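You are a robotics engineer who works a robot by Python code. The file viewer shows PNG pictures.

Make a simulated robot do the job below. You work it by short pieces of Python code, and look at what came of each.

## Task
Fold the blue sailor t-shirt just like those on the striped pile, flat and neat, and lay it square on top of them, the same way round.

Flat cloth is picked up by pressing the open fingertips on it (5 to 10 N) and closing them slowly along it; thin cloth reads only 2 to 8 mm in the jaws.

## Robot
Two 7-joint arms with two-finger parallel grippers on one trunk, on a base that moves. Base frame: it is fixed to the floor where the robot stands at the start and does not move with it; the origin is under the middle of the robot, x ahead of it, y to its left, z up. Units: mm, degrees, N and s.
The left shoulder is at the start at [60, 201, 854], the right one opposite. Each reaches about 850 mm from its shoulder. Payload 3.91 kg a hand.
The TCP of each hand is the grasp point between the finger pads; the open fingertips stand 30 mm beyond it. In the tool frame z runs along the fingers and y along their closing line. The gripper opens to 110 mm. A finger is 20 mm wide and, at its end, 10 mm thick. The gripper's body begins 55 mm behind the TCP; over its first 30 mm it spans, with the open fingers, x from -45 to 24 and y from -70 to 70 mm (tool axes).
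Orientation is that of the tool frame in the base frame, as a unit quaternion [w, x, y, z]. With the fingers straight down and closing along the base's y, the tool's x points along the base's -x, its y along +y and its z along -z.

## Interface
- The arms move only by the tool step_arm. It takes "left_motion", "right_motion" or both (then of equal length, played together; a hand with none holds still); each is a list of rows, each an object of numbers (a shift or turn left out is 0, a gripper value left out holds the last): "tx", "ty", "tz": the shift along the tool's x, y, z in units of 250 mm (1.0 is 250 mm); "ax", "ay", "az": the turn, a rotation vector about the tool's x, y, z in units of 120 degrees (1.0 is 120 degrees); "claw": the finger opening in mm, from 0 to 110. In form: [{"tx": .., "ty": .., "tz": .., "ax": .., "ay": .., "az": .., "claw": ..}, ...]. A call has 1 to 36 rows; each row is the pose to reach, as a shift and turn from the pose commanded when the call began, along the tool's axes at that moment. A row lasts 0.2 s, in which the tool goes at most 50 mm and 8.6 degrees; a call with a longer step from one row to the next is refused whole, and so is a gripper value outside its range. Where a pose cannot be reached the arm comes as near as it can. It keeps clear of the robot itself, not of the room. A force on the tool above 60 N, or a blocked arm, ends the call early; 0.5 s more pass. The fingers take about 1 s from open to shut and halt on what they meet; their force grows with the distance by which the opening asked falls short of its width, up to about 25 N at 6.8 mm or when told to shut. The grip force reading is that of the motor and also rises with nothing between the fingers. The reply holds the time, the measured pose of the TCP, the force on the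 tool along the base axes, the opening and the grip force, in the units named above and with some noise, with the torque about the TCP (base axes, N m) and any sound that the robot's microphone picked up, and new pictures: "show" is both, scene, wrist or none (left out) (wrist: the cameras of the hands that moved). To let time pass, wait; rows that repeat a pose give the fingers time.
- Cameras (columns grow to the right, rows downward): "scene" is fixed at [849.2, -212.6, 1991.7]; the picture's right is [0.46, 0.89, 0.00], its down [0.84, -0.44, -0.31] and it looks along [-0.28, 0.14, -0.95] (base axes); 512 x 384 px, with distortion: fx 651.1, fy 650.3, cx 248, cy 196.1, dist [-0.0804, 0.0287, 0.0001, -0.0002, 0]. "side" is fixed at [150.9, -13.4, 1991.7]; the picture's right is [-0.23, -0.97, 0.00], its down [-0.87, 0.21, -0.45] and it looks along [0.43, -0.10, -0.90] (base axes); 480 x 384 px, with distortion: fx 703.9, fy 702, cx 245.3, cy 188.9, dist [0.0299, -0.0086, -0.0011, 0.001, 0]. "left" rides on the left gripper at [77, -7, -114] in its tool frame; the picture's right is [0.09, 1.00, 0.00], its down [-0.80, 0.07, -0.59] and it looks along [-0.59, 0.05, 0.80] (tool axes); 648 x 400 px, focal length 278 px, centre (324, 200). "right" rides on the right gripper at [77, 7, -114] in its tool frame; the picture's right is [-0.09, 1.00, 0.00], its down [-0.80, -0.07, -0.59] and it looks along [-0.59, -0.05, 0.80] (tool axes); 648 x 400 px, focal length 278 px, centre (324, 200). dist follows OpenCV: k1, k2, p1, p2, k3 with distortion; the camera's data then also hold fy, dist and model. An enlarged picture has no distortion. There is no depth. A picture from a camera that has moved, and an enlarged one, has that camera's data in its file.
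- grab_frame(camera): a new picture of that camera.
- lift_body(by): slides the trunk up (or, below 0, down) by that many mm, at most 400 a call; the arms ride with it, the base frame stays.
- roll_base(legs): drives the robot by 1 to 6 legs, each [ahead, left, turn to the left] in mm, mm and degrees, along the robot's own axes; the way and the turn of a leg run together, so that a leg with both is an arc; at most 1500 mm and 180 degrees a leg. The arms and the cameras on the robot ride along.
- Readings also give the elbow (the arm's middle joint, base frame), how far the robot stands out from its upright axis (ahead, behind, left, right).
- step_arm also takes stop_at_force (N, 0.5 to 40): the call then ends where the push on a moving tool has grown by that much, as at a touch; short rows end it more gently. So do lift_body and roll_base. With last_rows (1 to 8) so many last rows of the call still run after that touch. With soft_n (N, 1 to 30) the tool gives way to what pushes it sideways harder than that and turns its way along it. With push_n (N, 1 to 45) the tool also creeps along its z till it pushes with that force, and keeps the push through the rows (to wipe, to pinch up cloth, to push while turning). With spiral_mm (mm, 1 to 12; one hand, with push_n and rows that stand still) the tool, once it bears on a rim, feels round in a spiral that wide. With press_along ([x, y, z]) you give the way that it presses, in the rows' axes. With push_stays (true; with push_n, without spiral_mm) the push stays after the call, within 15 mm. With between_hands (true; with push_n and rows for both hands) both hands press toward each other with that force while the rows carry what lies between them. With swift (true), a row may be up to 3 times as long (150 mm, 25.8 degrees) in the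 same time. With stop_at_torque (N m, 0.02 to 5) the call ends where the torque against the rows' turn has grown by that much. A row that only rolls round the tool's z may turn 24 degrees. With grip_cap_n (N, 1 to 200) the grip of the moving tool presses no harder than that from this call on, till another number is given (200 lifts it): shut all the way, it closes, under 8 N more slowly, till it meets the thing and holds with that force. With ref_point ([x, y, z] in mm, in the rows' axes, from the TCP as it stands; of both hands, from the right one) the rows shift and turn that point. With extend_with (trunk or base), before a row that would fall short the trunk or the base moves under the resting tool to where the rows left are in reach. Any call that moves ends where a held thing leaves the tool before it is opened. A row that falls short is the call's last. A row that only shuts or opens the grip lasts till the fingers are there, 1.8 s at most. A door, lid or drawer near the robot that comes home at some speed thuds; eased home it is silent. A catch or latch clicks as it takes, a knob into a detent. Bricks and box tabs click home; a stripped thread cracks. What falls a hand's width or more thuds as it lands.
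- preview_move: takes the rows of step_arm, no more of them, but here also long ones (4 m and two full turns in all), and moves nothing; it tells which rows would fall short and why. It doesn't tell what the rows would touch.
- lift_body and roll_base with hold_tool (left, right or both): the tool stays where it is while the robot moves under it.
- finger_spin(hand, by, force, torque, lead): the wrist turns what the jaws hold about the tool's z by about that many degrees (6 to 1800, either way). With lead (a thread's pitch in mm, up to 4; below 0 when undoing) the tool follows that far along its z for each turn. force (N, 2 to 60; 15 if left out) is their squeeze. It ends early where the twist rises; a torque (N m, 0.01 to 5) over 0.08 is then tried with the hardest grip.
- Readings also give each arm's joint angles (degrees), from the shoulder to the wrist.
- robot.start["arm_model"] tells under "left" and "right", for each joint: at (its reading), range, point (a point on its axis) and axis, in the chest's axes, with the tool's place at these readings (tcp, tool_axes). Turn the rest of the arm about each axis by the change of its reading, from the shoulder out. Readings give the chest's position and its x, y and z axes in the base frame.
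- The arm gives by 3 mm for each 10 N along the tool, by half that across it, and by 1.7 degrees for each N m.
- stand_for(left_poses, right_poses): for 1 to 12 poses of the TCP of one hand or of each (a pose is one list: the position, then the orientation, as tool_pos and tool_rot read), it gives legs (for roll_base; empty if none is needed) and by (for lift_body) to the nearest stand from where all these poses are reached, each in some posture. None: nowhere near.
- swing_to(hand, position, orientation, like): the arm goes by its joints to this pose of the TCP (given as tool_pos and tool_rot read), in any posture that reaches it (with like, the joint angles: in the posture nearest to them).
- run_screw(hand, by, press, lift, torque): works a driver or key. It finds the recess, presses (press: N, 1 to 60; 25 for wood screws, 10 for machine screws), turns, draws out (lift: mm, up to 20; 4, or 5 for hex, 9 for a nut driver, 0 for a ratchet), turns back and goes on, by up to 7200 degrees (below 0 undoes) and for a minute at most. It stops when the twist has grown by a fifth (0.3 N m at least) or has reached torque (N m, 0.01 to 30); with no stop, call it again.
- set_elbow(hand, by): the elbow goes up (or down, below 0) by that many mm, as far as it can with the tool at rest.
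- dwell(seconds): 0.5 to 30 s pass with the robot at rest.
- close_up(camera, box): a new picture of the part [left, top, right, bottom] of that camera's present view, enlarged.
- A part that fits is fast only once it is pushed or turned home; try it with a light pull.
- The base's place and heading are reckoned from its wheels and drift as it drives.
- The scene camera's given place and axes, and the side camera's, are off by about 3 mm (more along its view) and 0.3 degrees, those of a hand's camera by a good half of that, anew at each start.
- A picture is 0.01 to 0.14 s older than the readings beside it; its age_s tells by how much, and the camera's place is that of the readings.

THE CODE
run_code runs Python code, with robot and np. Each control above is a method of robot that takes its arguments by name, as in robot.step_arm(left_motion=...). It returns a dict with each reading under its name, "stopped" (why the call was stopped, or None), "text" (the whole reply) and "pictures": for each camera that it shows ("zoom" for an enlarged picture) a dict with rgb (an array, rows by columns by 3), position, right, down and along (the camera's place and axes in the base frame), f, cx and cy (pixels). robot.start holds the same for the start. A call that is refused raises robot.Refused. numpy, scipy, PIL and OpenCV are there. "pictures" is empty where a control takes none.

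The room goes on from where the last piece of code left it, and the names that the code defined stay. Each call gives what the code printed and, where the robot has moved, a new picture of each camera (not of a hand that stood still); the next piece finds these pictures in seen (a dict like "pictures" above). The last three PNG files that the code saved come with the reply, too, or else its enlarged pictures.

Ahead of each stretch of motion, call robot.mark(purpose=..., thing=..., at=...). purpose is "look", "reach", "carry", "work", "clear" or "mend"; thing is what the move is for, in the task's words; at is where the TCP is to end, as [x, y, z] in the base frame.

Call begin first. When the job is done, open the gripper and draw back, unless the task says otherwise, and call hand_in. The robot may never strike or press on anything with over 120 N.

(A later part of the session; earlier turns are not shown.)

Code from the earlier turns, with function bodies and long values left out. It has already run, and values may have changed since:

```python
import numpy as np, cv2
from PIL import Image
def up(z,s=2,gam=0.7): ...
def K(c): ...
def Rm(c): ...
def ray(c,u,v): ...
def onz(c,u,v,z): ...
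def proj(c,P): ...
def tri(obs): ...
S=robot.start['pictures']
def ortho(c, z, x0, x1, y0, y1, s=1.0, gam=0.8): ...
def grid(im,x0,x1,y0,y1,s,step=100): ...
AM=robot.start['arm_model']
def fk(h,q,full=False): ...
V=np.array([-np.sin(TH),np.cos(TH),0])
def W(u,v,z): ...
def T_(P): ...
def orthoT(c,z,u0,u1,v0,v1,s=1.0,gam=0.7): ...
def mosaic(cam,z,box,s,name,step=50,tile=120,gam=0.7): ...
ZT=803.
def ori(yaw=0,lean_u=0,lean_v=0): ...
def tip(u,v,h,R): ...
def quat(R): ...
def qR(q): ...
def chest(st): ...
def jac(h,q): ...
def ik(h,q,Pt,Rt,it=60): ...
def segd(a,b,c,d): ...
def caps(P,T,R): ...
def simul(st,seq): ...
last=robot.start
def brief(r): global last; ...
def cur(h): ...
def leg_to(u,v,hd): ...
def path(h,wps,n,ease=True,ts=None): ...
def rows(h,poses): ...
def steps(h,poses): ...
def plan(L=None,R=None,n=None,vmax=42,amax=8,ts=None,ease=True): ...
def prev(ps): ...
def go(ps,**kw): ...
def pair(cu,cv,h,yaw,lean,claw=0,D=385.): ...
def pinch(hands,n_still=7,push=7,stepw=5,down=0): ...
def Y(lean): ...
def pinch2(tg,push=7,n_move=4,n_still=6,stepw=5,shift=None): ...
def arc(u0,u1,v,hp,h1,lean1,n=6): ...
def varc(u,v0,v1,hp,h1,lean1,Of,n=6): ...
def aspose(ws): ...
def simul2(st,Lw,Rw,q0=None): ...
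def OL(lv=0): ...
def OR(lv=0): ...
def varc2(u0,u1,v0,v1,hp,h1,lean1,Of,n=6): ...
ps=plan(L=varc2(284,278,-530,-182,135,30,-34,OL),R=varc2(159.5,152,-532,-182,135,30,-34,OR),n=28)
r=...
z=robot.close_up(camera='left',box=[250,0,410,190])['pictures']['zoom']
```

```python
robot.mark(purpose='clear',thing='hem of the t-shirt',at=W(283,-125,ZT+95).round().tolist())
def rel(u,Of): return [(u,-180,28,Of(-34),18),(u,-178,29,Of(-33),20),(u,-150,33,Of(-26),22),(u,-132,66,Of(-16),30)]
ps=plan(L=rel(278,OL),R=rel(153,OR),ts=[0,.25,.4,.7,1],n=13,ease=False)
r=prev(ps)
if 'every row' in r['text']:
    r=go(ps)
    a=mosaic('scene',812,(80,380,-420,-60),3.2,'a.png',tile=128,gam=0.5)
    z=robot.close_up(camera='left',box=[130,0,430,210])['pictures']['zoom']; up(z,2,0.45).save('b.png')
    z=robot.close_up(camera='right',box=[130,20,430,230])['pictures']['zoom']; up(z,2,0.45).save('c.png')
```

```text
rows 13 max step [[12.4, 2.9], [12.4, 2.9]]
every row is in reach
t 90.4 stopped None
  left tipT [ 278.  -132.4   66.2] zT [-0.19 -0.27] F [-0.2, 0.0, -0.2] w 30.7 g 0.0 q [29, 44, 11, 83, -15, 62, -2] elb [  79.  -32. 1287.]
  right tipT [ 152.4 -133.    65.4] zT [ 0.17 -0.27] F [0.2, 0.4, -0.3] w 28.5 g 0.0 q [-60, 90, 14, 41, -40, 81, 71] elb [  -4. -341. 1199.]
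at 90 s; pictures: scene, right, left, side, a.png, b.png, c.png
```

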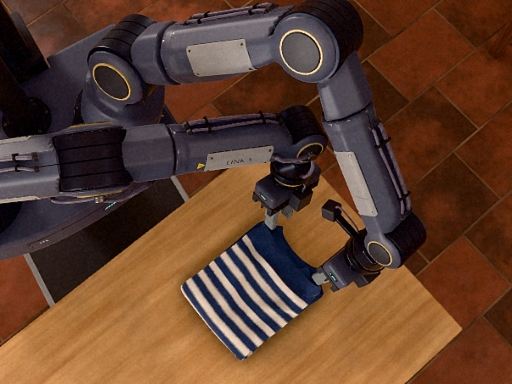

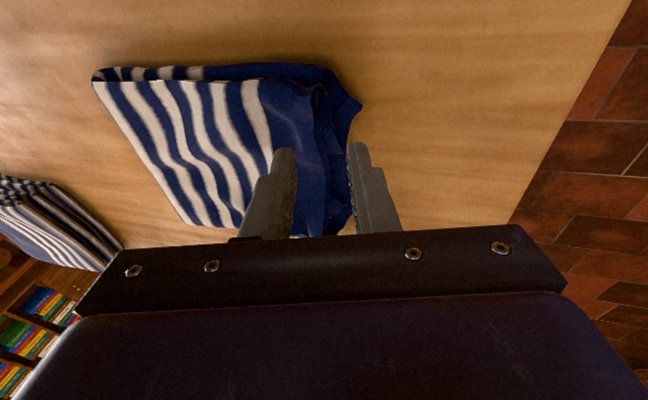

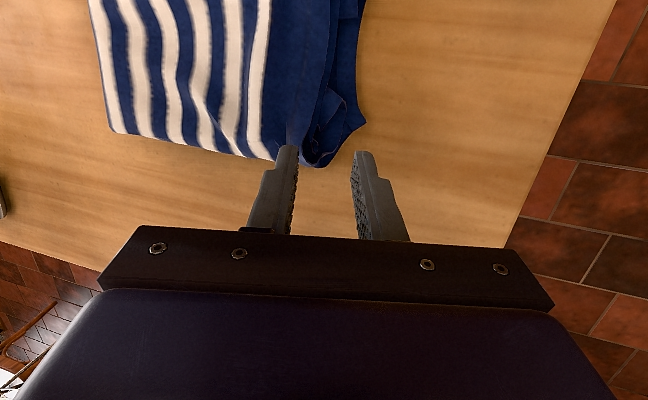

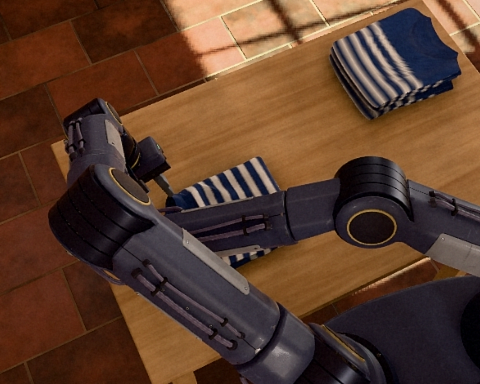

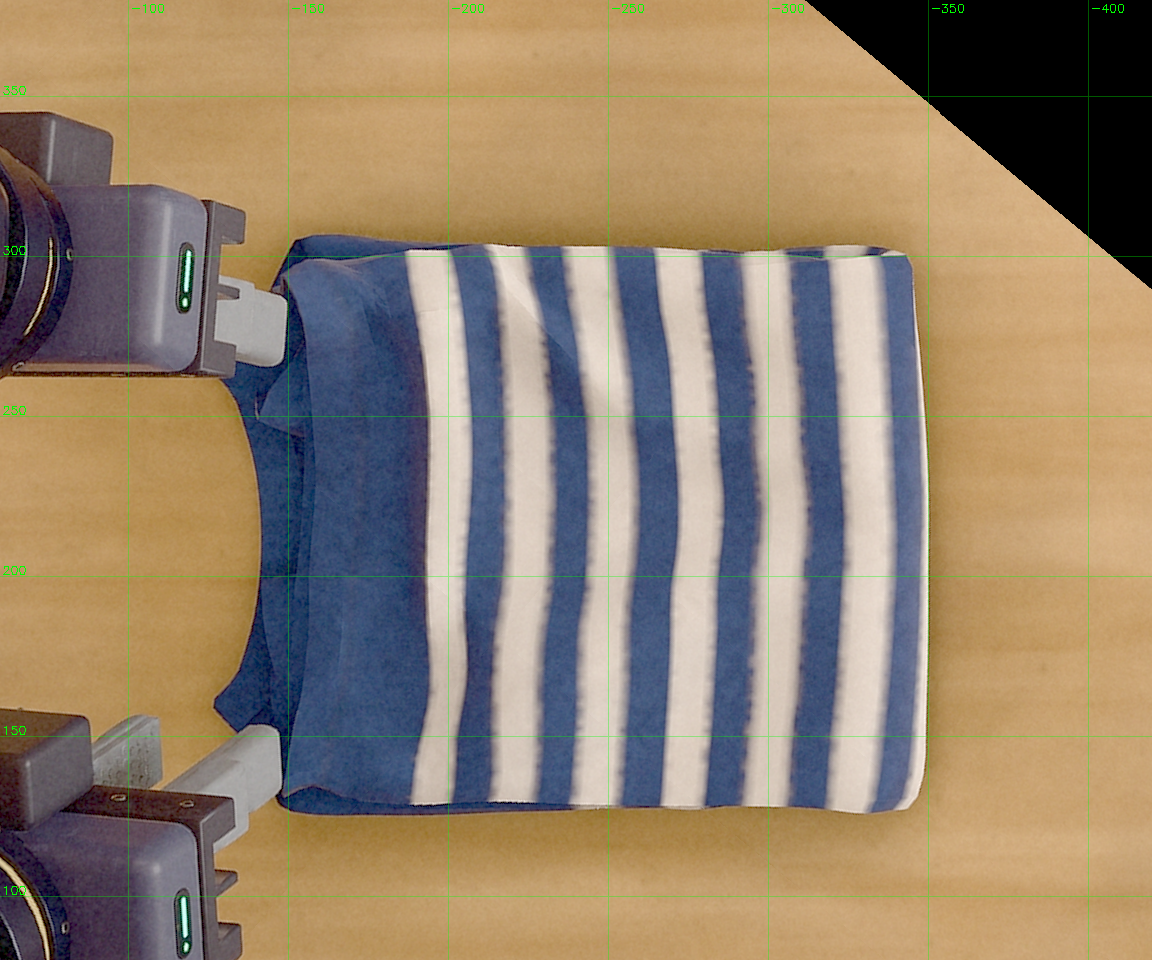

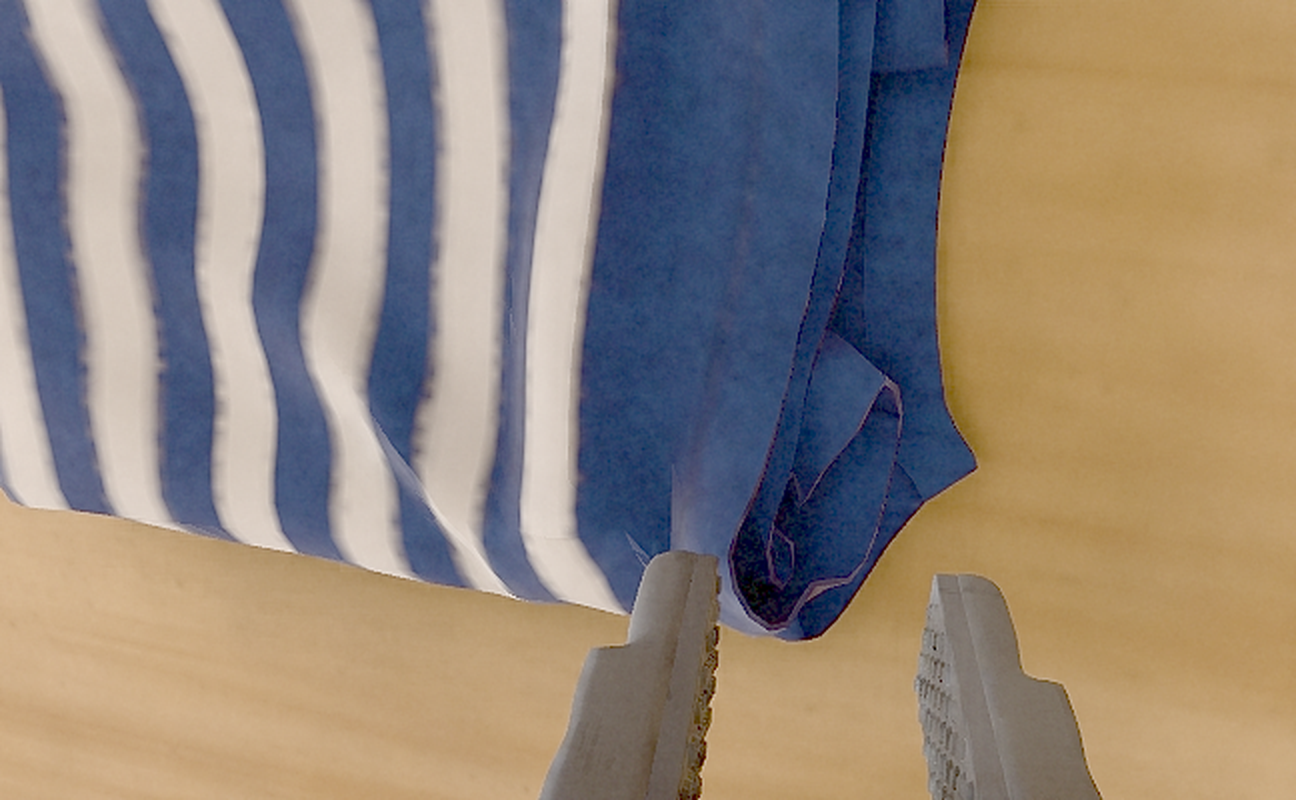

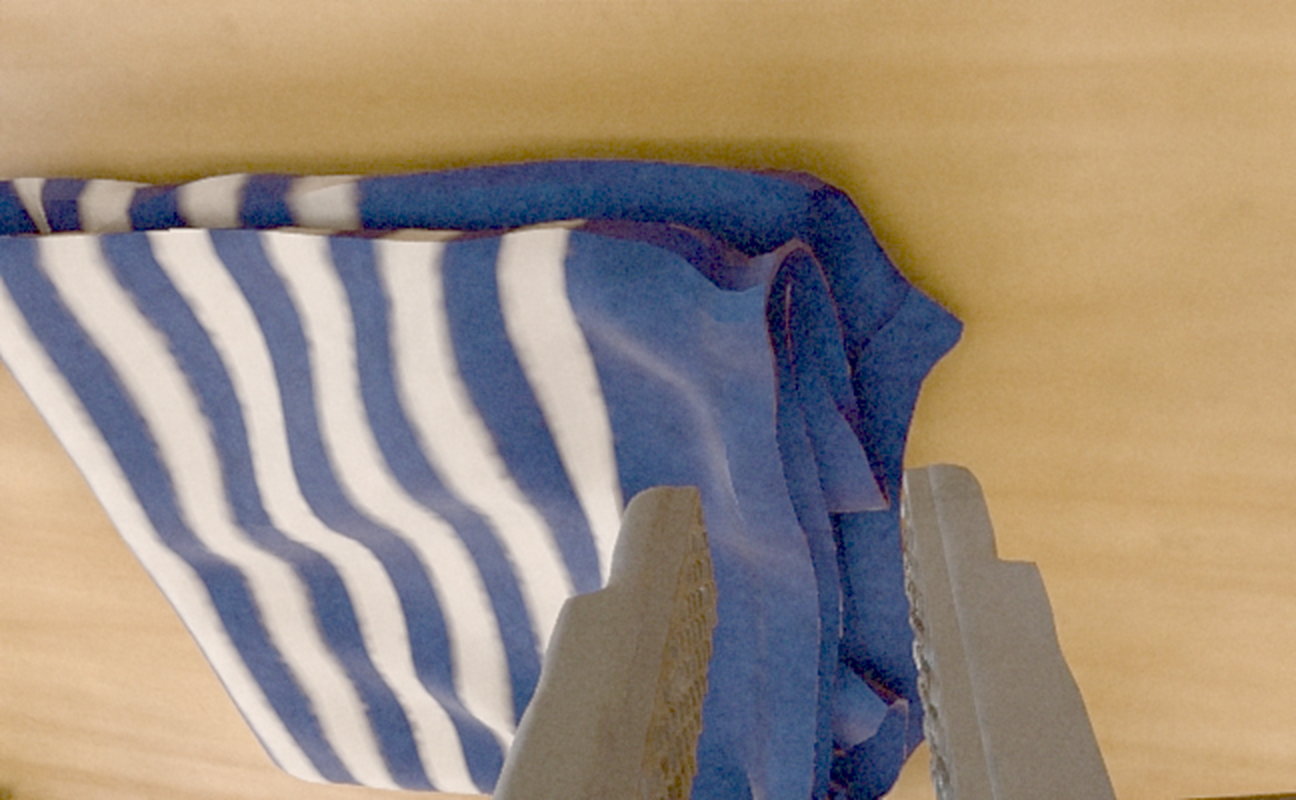

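```python
box0=(-100,400,-350,350)
ims=[grid(ortho(S['scene'],z,*box0,s=1.0,gam=0.45),*box0,1.0,50) for z in (30,290)]
Image.fromarray(np.vstack(ims)).save('a.png')
ims=[grid(orthoT(S['right'],z,-100,200,-950,-650,s=2,gam=0.6)[0],-100,200,-950,-650,2,50) for z in (0,290)]
Image.fromarray(np.hstack(ims)).save('b.png')
c=robot.grab_frame(camera='scene')['pictures']['scene']
ims=[grid(orthoT(c,z,-400,50,-750,-50,s=1.1,gam=0.45)[0],-400,50,-750,-50,1.1,50) for z in (900,)]
Image.fromarray(np.vstack(ims)).save('c.png')
```

```text
at 90 s; pictures: a.png, b.png, c.png
```

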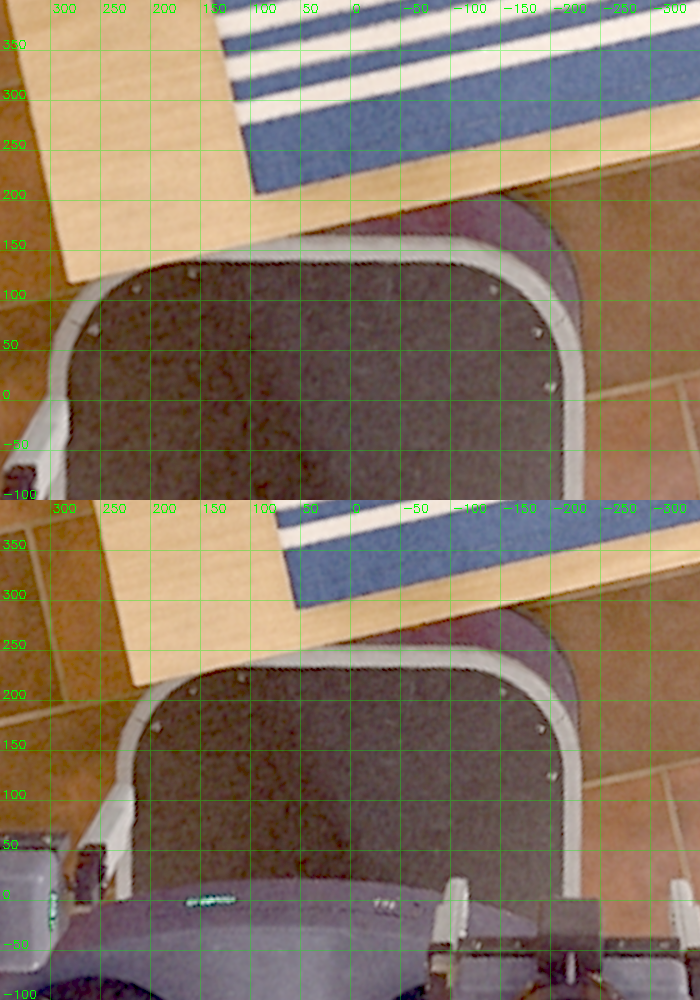

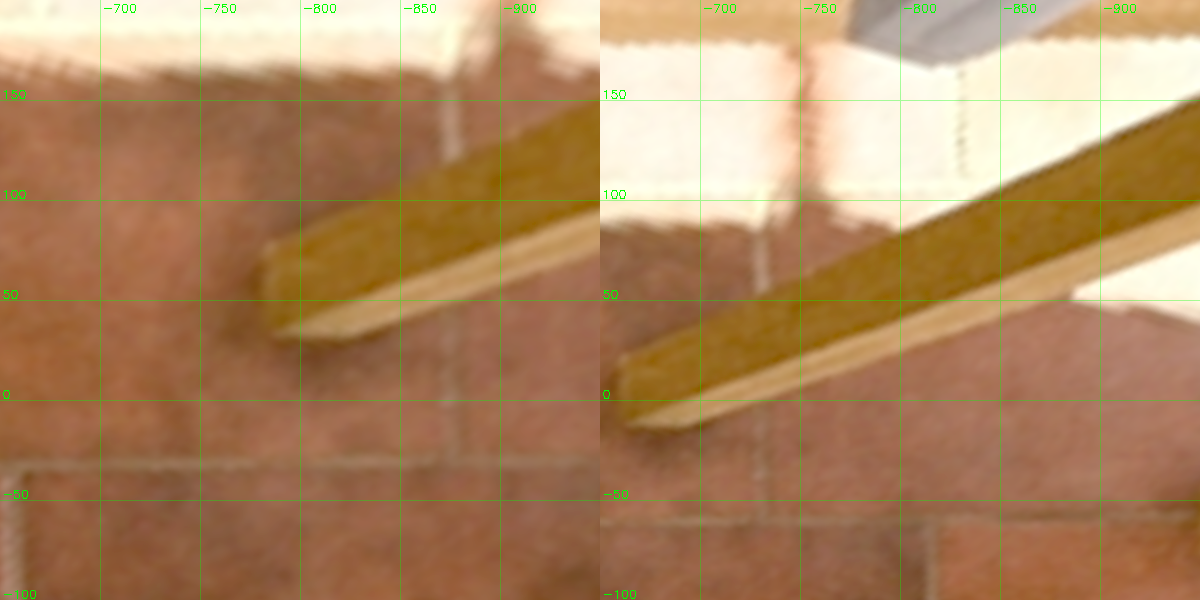

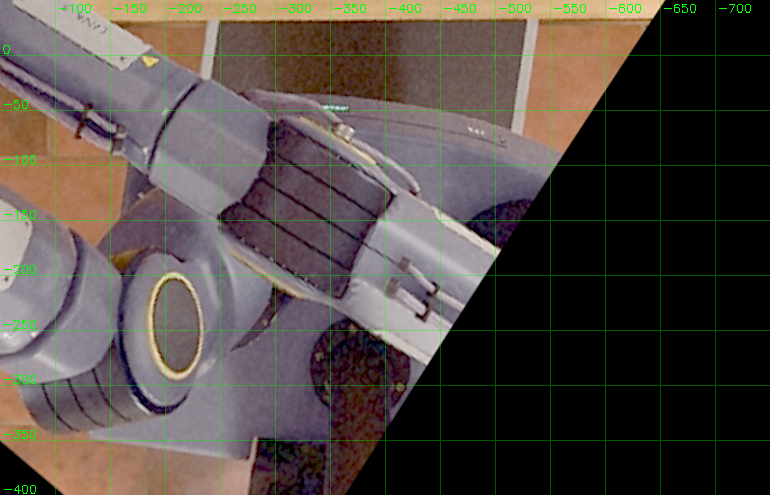

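```python
def base_clear(st):
    u,v,hd,z=st; a=np.radians(hd); f=np.array([np.cos(a),np.sin(a)]); l=np.array([-np.sin(a),np.cos(a)])
    m=1e9
    for p in [(27,-774),(27,-822),(75,-774),(27,-65),(27,-15)]:
        d=np.array(p)-[u,v]; q=np.abs([d@f,d@l])-[155,130]
        m=min(m,np.linalg.norm(np.maximum(q,0))-105)
    ys=np.linspace(-245,245,21); xs=170-52*(ys/245)**2
    ch=-(u+xs*f[0]+ys*l[0]).max()
    return round(m),round(ch)
def evalst(st,Lw,Rw):
    c,Rc=chest(st); q={h:np.array(last[h+'_joint angles']) for h in AM}; dm={'left':0,'right':0}; cl=1e9; em=0
    for L,Rr in zip(Lw,Rw):
        cp={}
        for h,w in (('left',L),('right',Rr)):
            Pt=Rc.T@(tip(*w[:4])-c); Rt=Rc.T@w[3]
            q[h],n,P=ik(h,q[h],Pt,Rt,40); cp[h]=caps(P,Pt,Rt); dm[h]=max(dm[h],np.linalg.norm(P[5]-P[1])); em=max(em,n)
        cl=min(cl,min(segd(a,b,c2,d)-r1-r2 for a,b,r1 in cp['left'] for c2,d,r2 in cp['right']))
    return round(em),round(dm['left']),round(dm['right']),round(cl)
def pilepath(lu,ru,l0,l1,r0,r1):
    Lw=[(449,-575,265,ori(0,lu,l0)),(449,-660,165,ori(0,lu,(l0+l1)/2)),(449,-742,85,ori(0,lu,l1)),(449,-785,100,ori(0,lu,l1-8))]
    Rw=[(309,-575,265,ori(0,ru,r0)),(309,-660,165,ori(0,ru,(r0+r1)/2)),(309,-742,85,ori(0,ru,r1)),(309,-785,100,ori(0,ru,r1))]
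    return Lw,Rw
for cfg in [(-3,13,-5,18,25,28),(0,16,0,22,25,30)]:
  Lw,Rw=pilepath(*cfg); print(cfg)
  for st in [(-250,-660,-30,1097),(-255,-700,-30,1097),(-260,-740,-25,1097),(-265,-700,-40,1097),(-270,-660,-45,1097),(-275,-740,-40,1097),(-275,-780,-30,1097)]:
    print(st,base_clear(st),evalst(st,Lw,Rw))
```

```text
(-3, 13, -5, 18, 25, 28)
(-250, -660, -30, 1097) (37, 25) (0, 641, 615, 35)
(-255, -700, -30, 1097) (21, 30) (0, 627, 633, 35)
(-260, -740, -25, 1097) (14, 50) (0, 633, 639, 27)
(-265, -700, -40, 1097) (11, 17) (93, 604, 650, 35)
(-270, -660, -45, 1097) (31, 13) (116, 610, 650, 35)
(-275, -740, -40, 1097) (0, 27) (177, 602, 650, 19)
(-275, -780, -30, 1097) (2, 50) (148, 624, 650, 17)
(0, 16, 0, 22, 25, 30)
(-250, -660, -30, 1097) (37, 25) (0, 638, 604, 32)
(-255, -700, -30, 1097) (21, 30) (0, 623, 622, 32)
(-260, -740, -25, 1097) (14, 50) (0, 628, 628, 32)
(-265, -700, -40, 1097) (11, 17) (38, 599, 650, 32)
(-270, -660, -45, 1097) (31, 13) (70, 606, 650, 32)
(-275, -740, -40, 1097) (0, 27) (140, 592, 650, 25)
(-275, -780, -30, 1097) (2, 50) (110, 611, 650, 17)
at 90 s; pictures: none, as the robot has not moved
```

```python
def OL(lv=0): return ori(0,-7,lv)
def OR(lv=0): return ori(0,8,lv)
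robot.mark(purpose='reach',thing='folded t-shirt',at=W(288,-175,ZT+34).round().tolist())
ps=plan(L=[(283,-152,58,OL(-11),56),(284,-157,40,OL(-9),56)],R=[(147,-151,58,OR(-11),56),(146,-156,40,OR(-9),56)],ts=[0,.6,1],n=6)
r=prev(ps)
if 'every row' in r['text']:
    r=go(ps)
    a=mosaic('left',803,(180,340,-230,-90),5,'a.png',tile=160,gam=0.45,step=20)
    a=mosaic('right',803,(100,260,-230,-90),5,'b.png',tile=160,gam=0.45,step=20)
```

```text
rows 6 max step [[10.2, 2.6], [10.3, 2.0]]
every row is in reach
t 92.1 stopped None
  left tipT [ 284.2 -157.2   39.9] zT [-0.11 -0.16] F [-0.4, 0.0, -0.2] w 55.8 g 0.1 q [22, 45, 9, 88, -23, 51, 8] elb [  92.  -57. 1290.]
  right tipT [ 146.  -155.5   39.9] zT [ 0.14 -0.16] F [-0.2, 0.1, -0.1] w 56.1 g 0.1 q [-55, 83, 14, 58, -40, 66, 75] elb [  15. -374. 1230.]
at 92 s; pictures: scene, right, left, side, a.png, b.png
```

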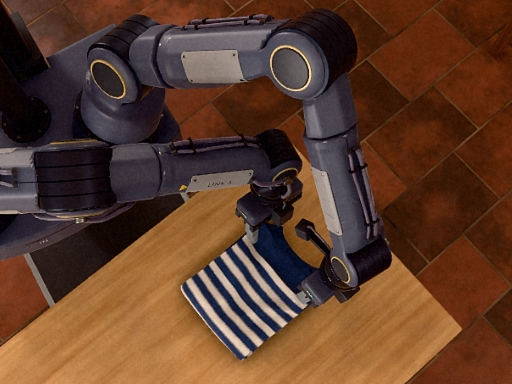

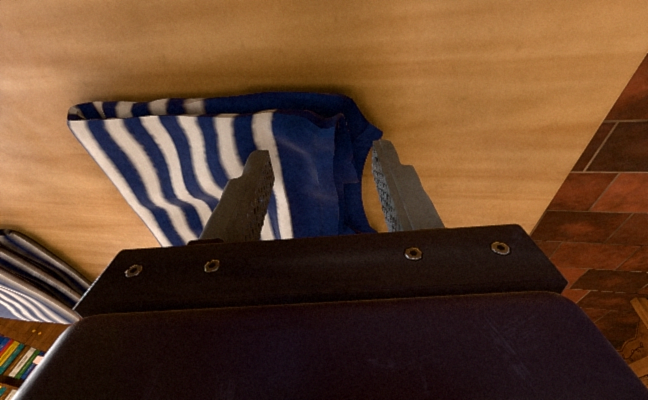

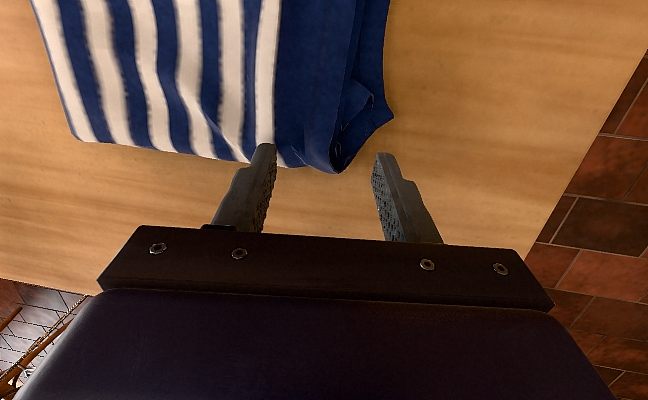

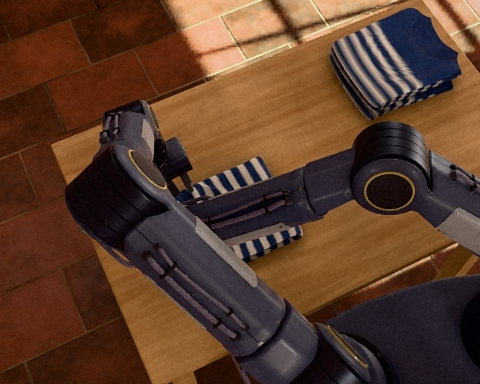

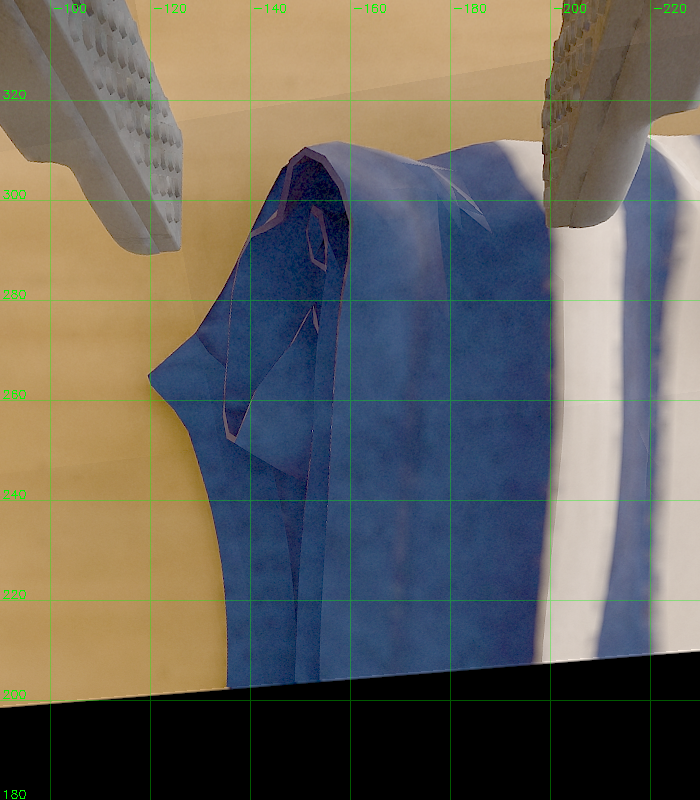

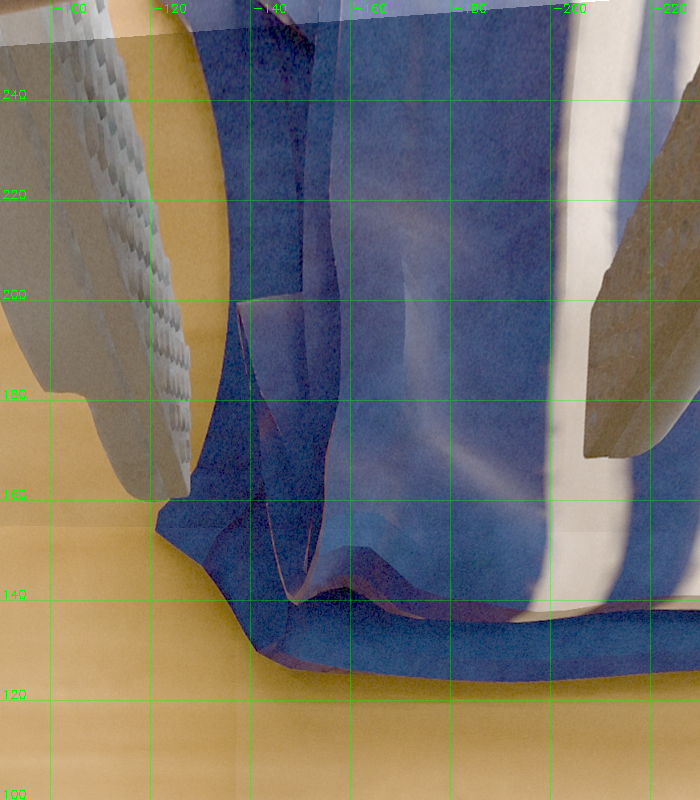

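```python
def pinch3(tg,w,push=7,n_move=4,n_still=7,sh=-28,wend=8):
    ps={}
    ws=list(np.linspace(w,12,10))[1:]+[0]
    for h,(u,v,hh,R) in tg.items():
        p=path(h,[(u,v,hh,R,w)],n_move); p+=[p[-1]]*n_still
        P,Rr,_=p[-1]
        p+=[(P+V*sh*min(1,(w-x)/(w-wend)),Rr,round(float(x),1)) for x in ws]; p+=[p[-1]]*3
        ps[h]=p
    return go(ps,push_n=push)
r=pinch3({'left':(286,-149.5,20,OL(-9)),'right':(142.5,-149,20,OR(-9))},64)
z=robot.close_up(camera='left',box=[230,30,430,220])['pictures']['zoom']; up(z,2,0.4).save('a.png')
z=robot.close_up(camera='right',box=[230,70,430,240])['pictures']['zoom']; up(z,2,0.4).save('b.png')
a=mosaic('scene',812,(80,380,-420,-60),3.2,'c.png',tile=128,gam=0.5)
```

```text
t 97.0 stopped None
  left tipT [ 283.4 -179.5    4.9] zT [-0.13 -0.15] F [-0.7, 2.0, 6.9] w 6.2 g 12.8 q [20, 51, 7, 88, -23, 47, 10] elb [ 114.  -69. 1269.]
  right tipT [ 145.3 -179.4    3.9] zT [ 0.14 -0.15] F [0.1, 2.1, 6.3] w 7.8 g 12.2 q [-53, 84, 12, 64, -41, 59, 77] elb [  23. -380. 1225.]
at 105 s; pictures: scene, right, left, side, a.png, b.png, c.png
```

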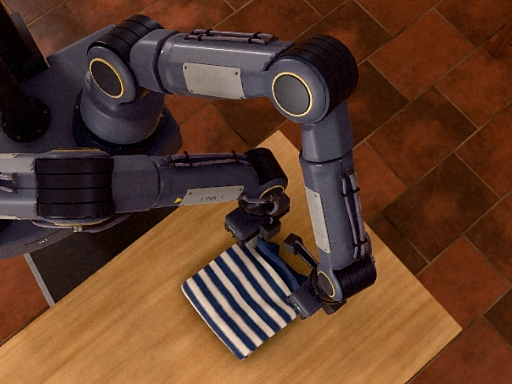

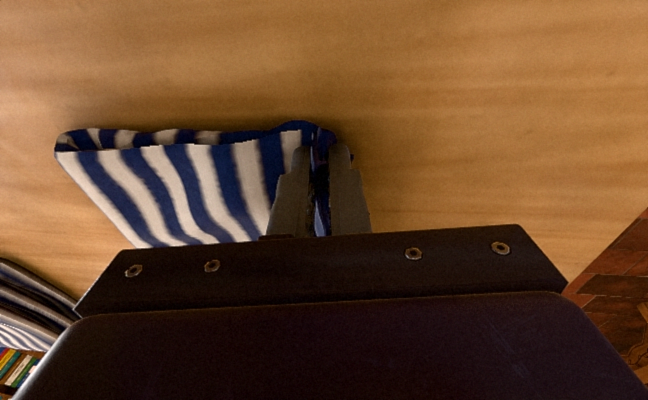

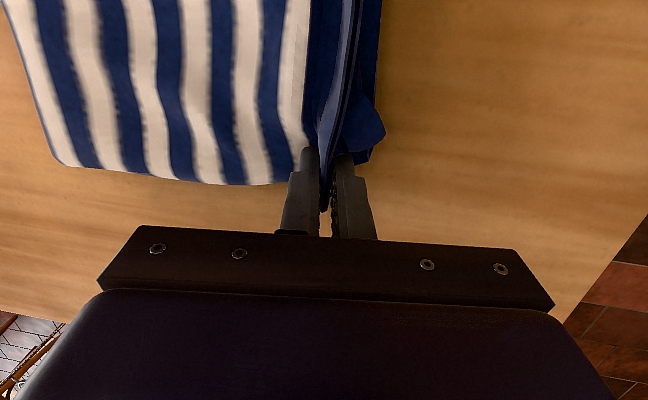

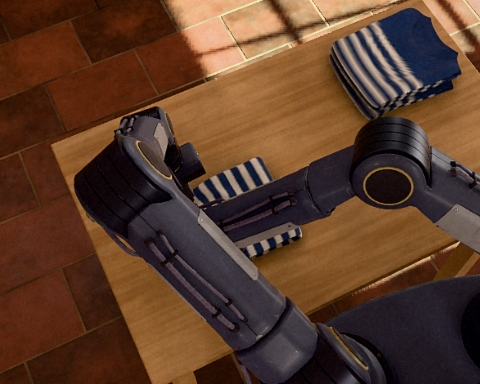

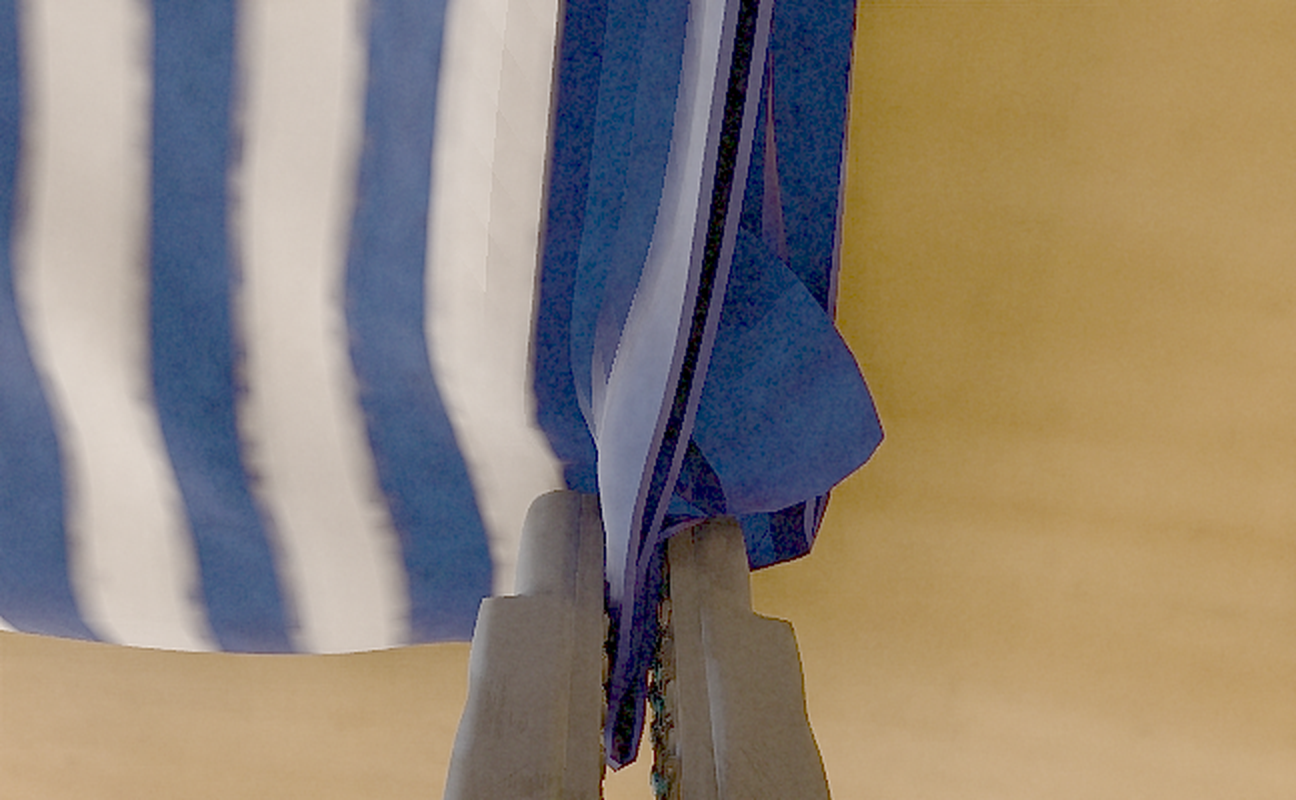

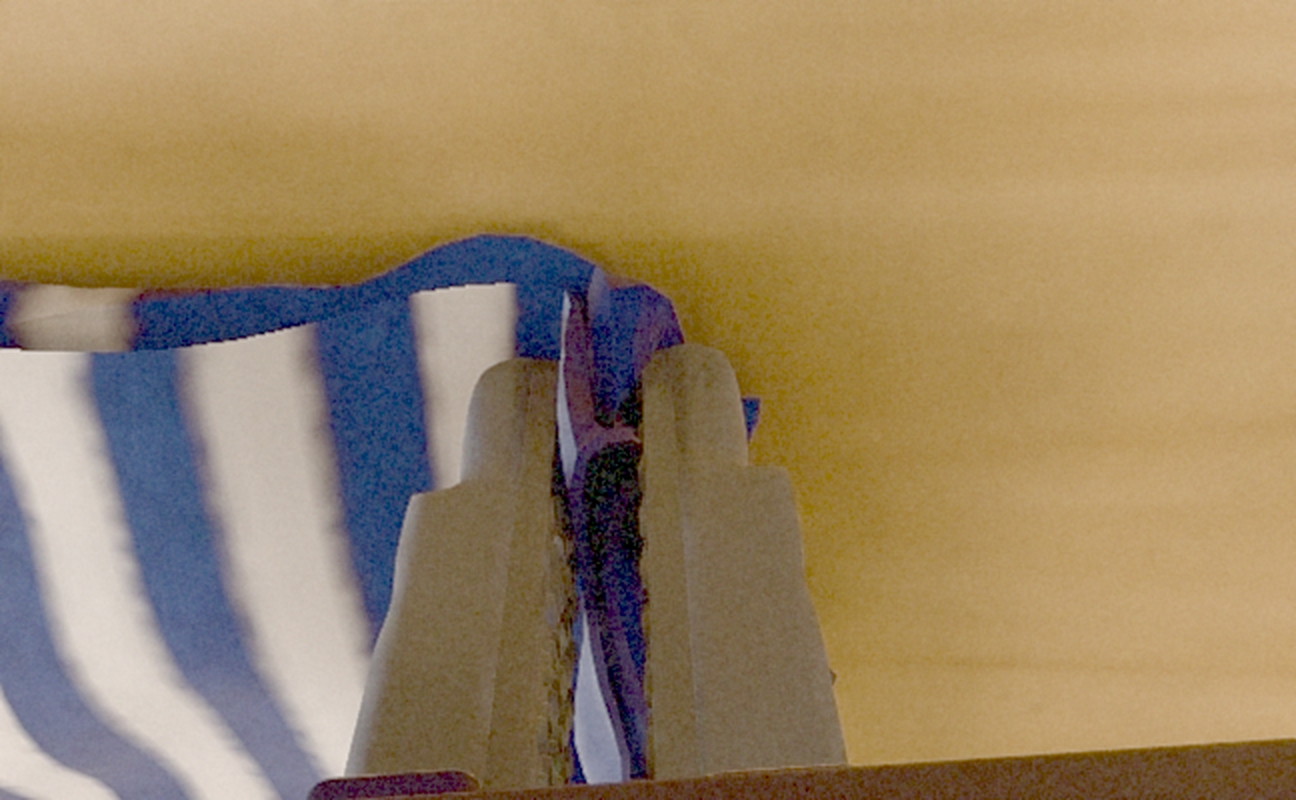

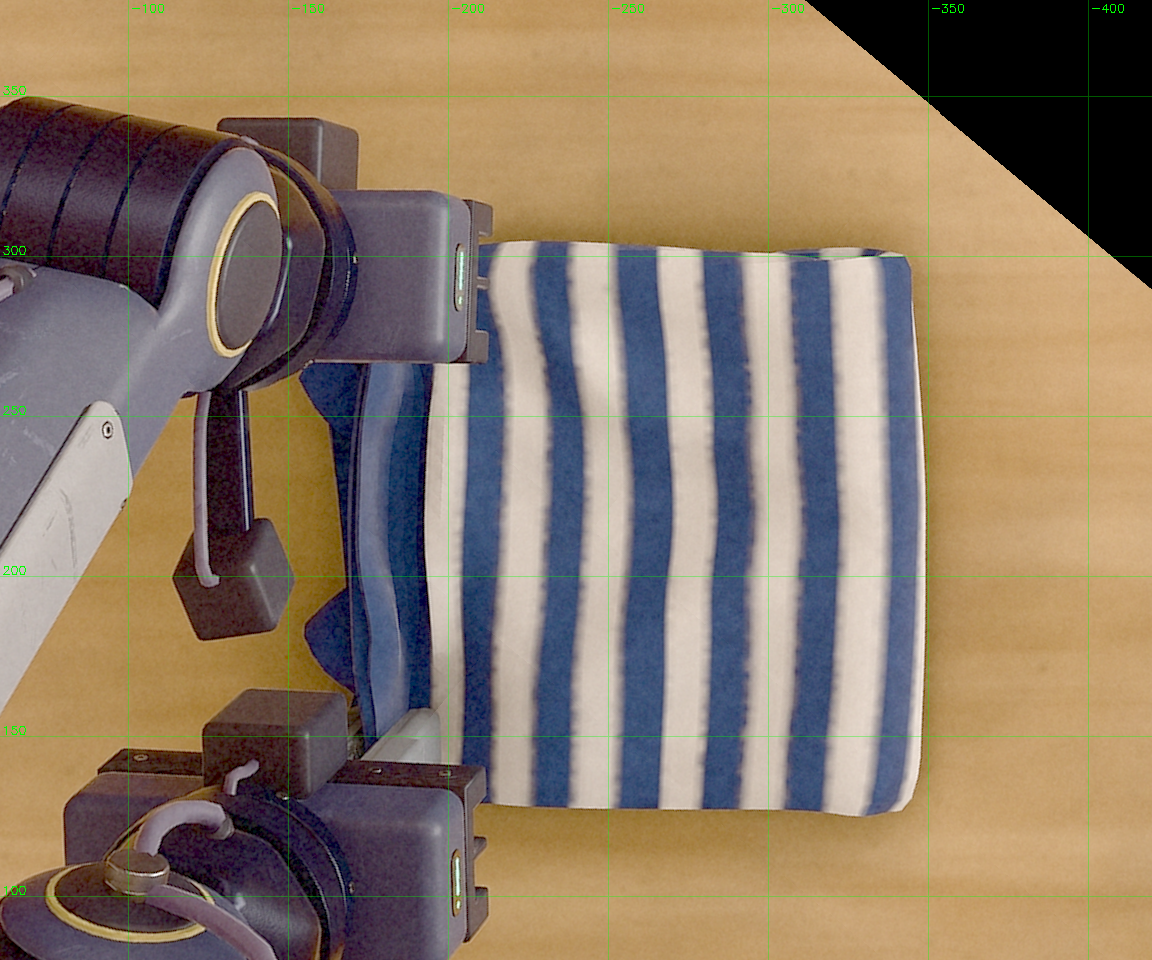

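```python
robot.mark(purpose='carry',thing='folded t-shirt',at=W(449,-750,ZT+110).round().tolist())
ps=plan(L=[(283.5,-192,70,OL(-9),0)],R=[(145,-192,70,OR(-9),0)],n=7)
r=go(ps)
z=robot.close_up(camera='left',box=[200,0,450,220])['pictures']['zoom']; up(z,2,0.4).save('a.png')
z=robot.close_up(camera='right',box=[200,60,450,240])['pictures']['zoom']; up(z,2,0.4).save('b.png')
z=robot.close_up(camera='scene',box=[200,210,360,330])['pictures']['zoom']; up(z,2,0.4).save('c.png')
```

```text
rows 7 max step [[11.8, 0.1], [12.0, 0.1]]
t 108.2 stopped None
  left tipT [ 284.  -192.4   68.6] zT [-0.12 -0.16] F [-0.2, -0.4, 0.0] w 4.7 g 25.6 q [17, 43, 9, 89, -21, 54, 12] elb [  87.  -74. 1307.]
  right tipT [ 145.7 -193.    66.7] zT [ 0.13 -0.16] F [-0.4, 0.0, -0.7] w 7.1 g 11.2 q [-53, 76, 12, 68, -39, 64, 75] elb [  16. -403. 1267.]
at 109 s; pictures: scene, right, left, side, a.png, b.png, c.png
```

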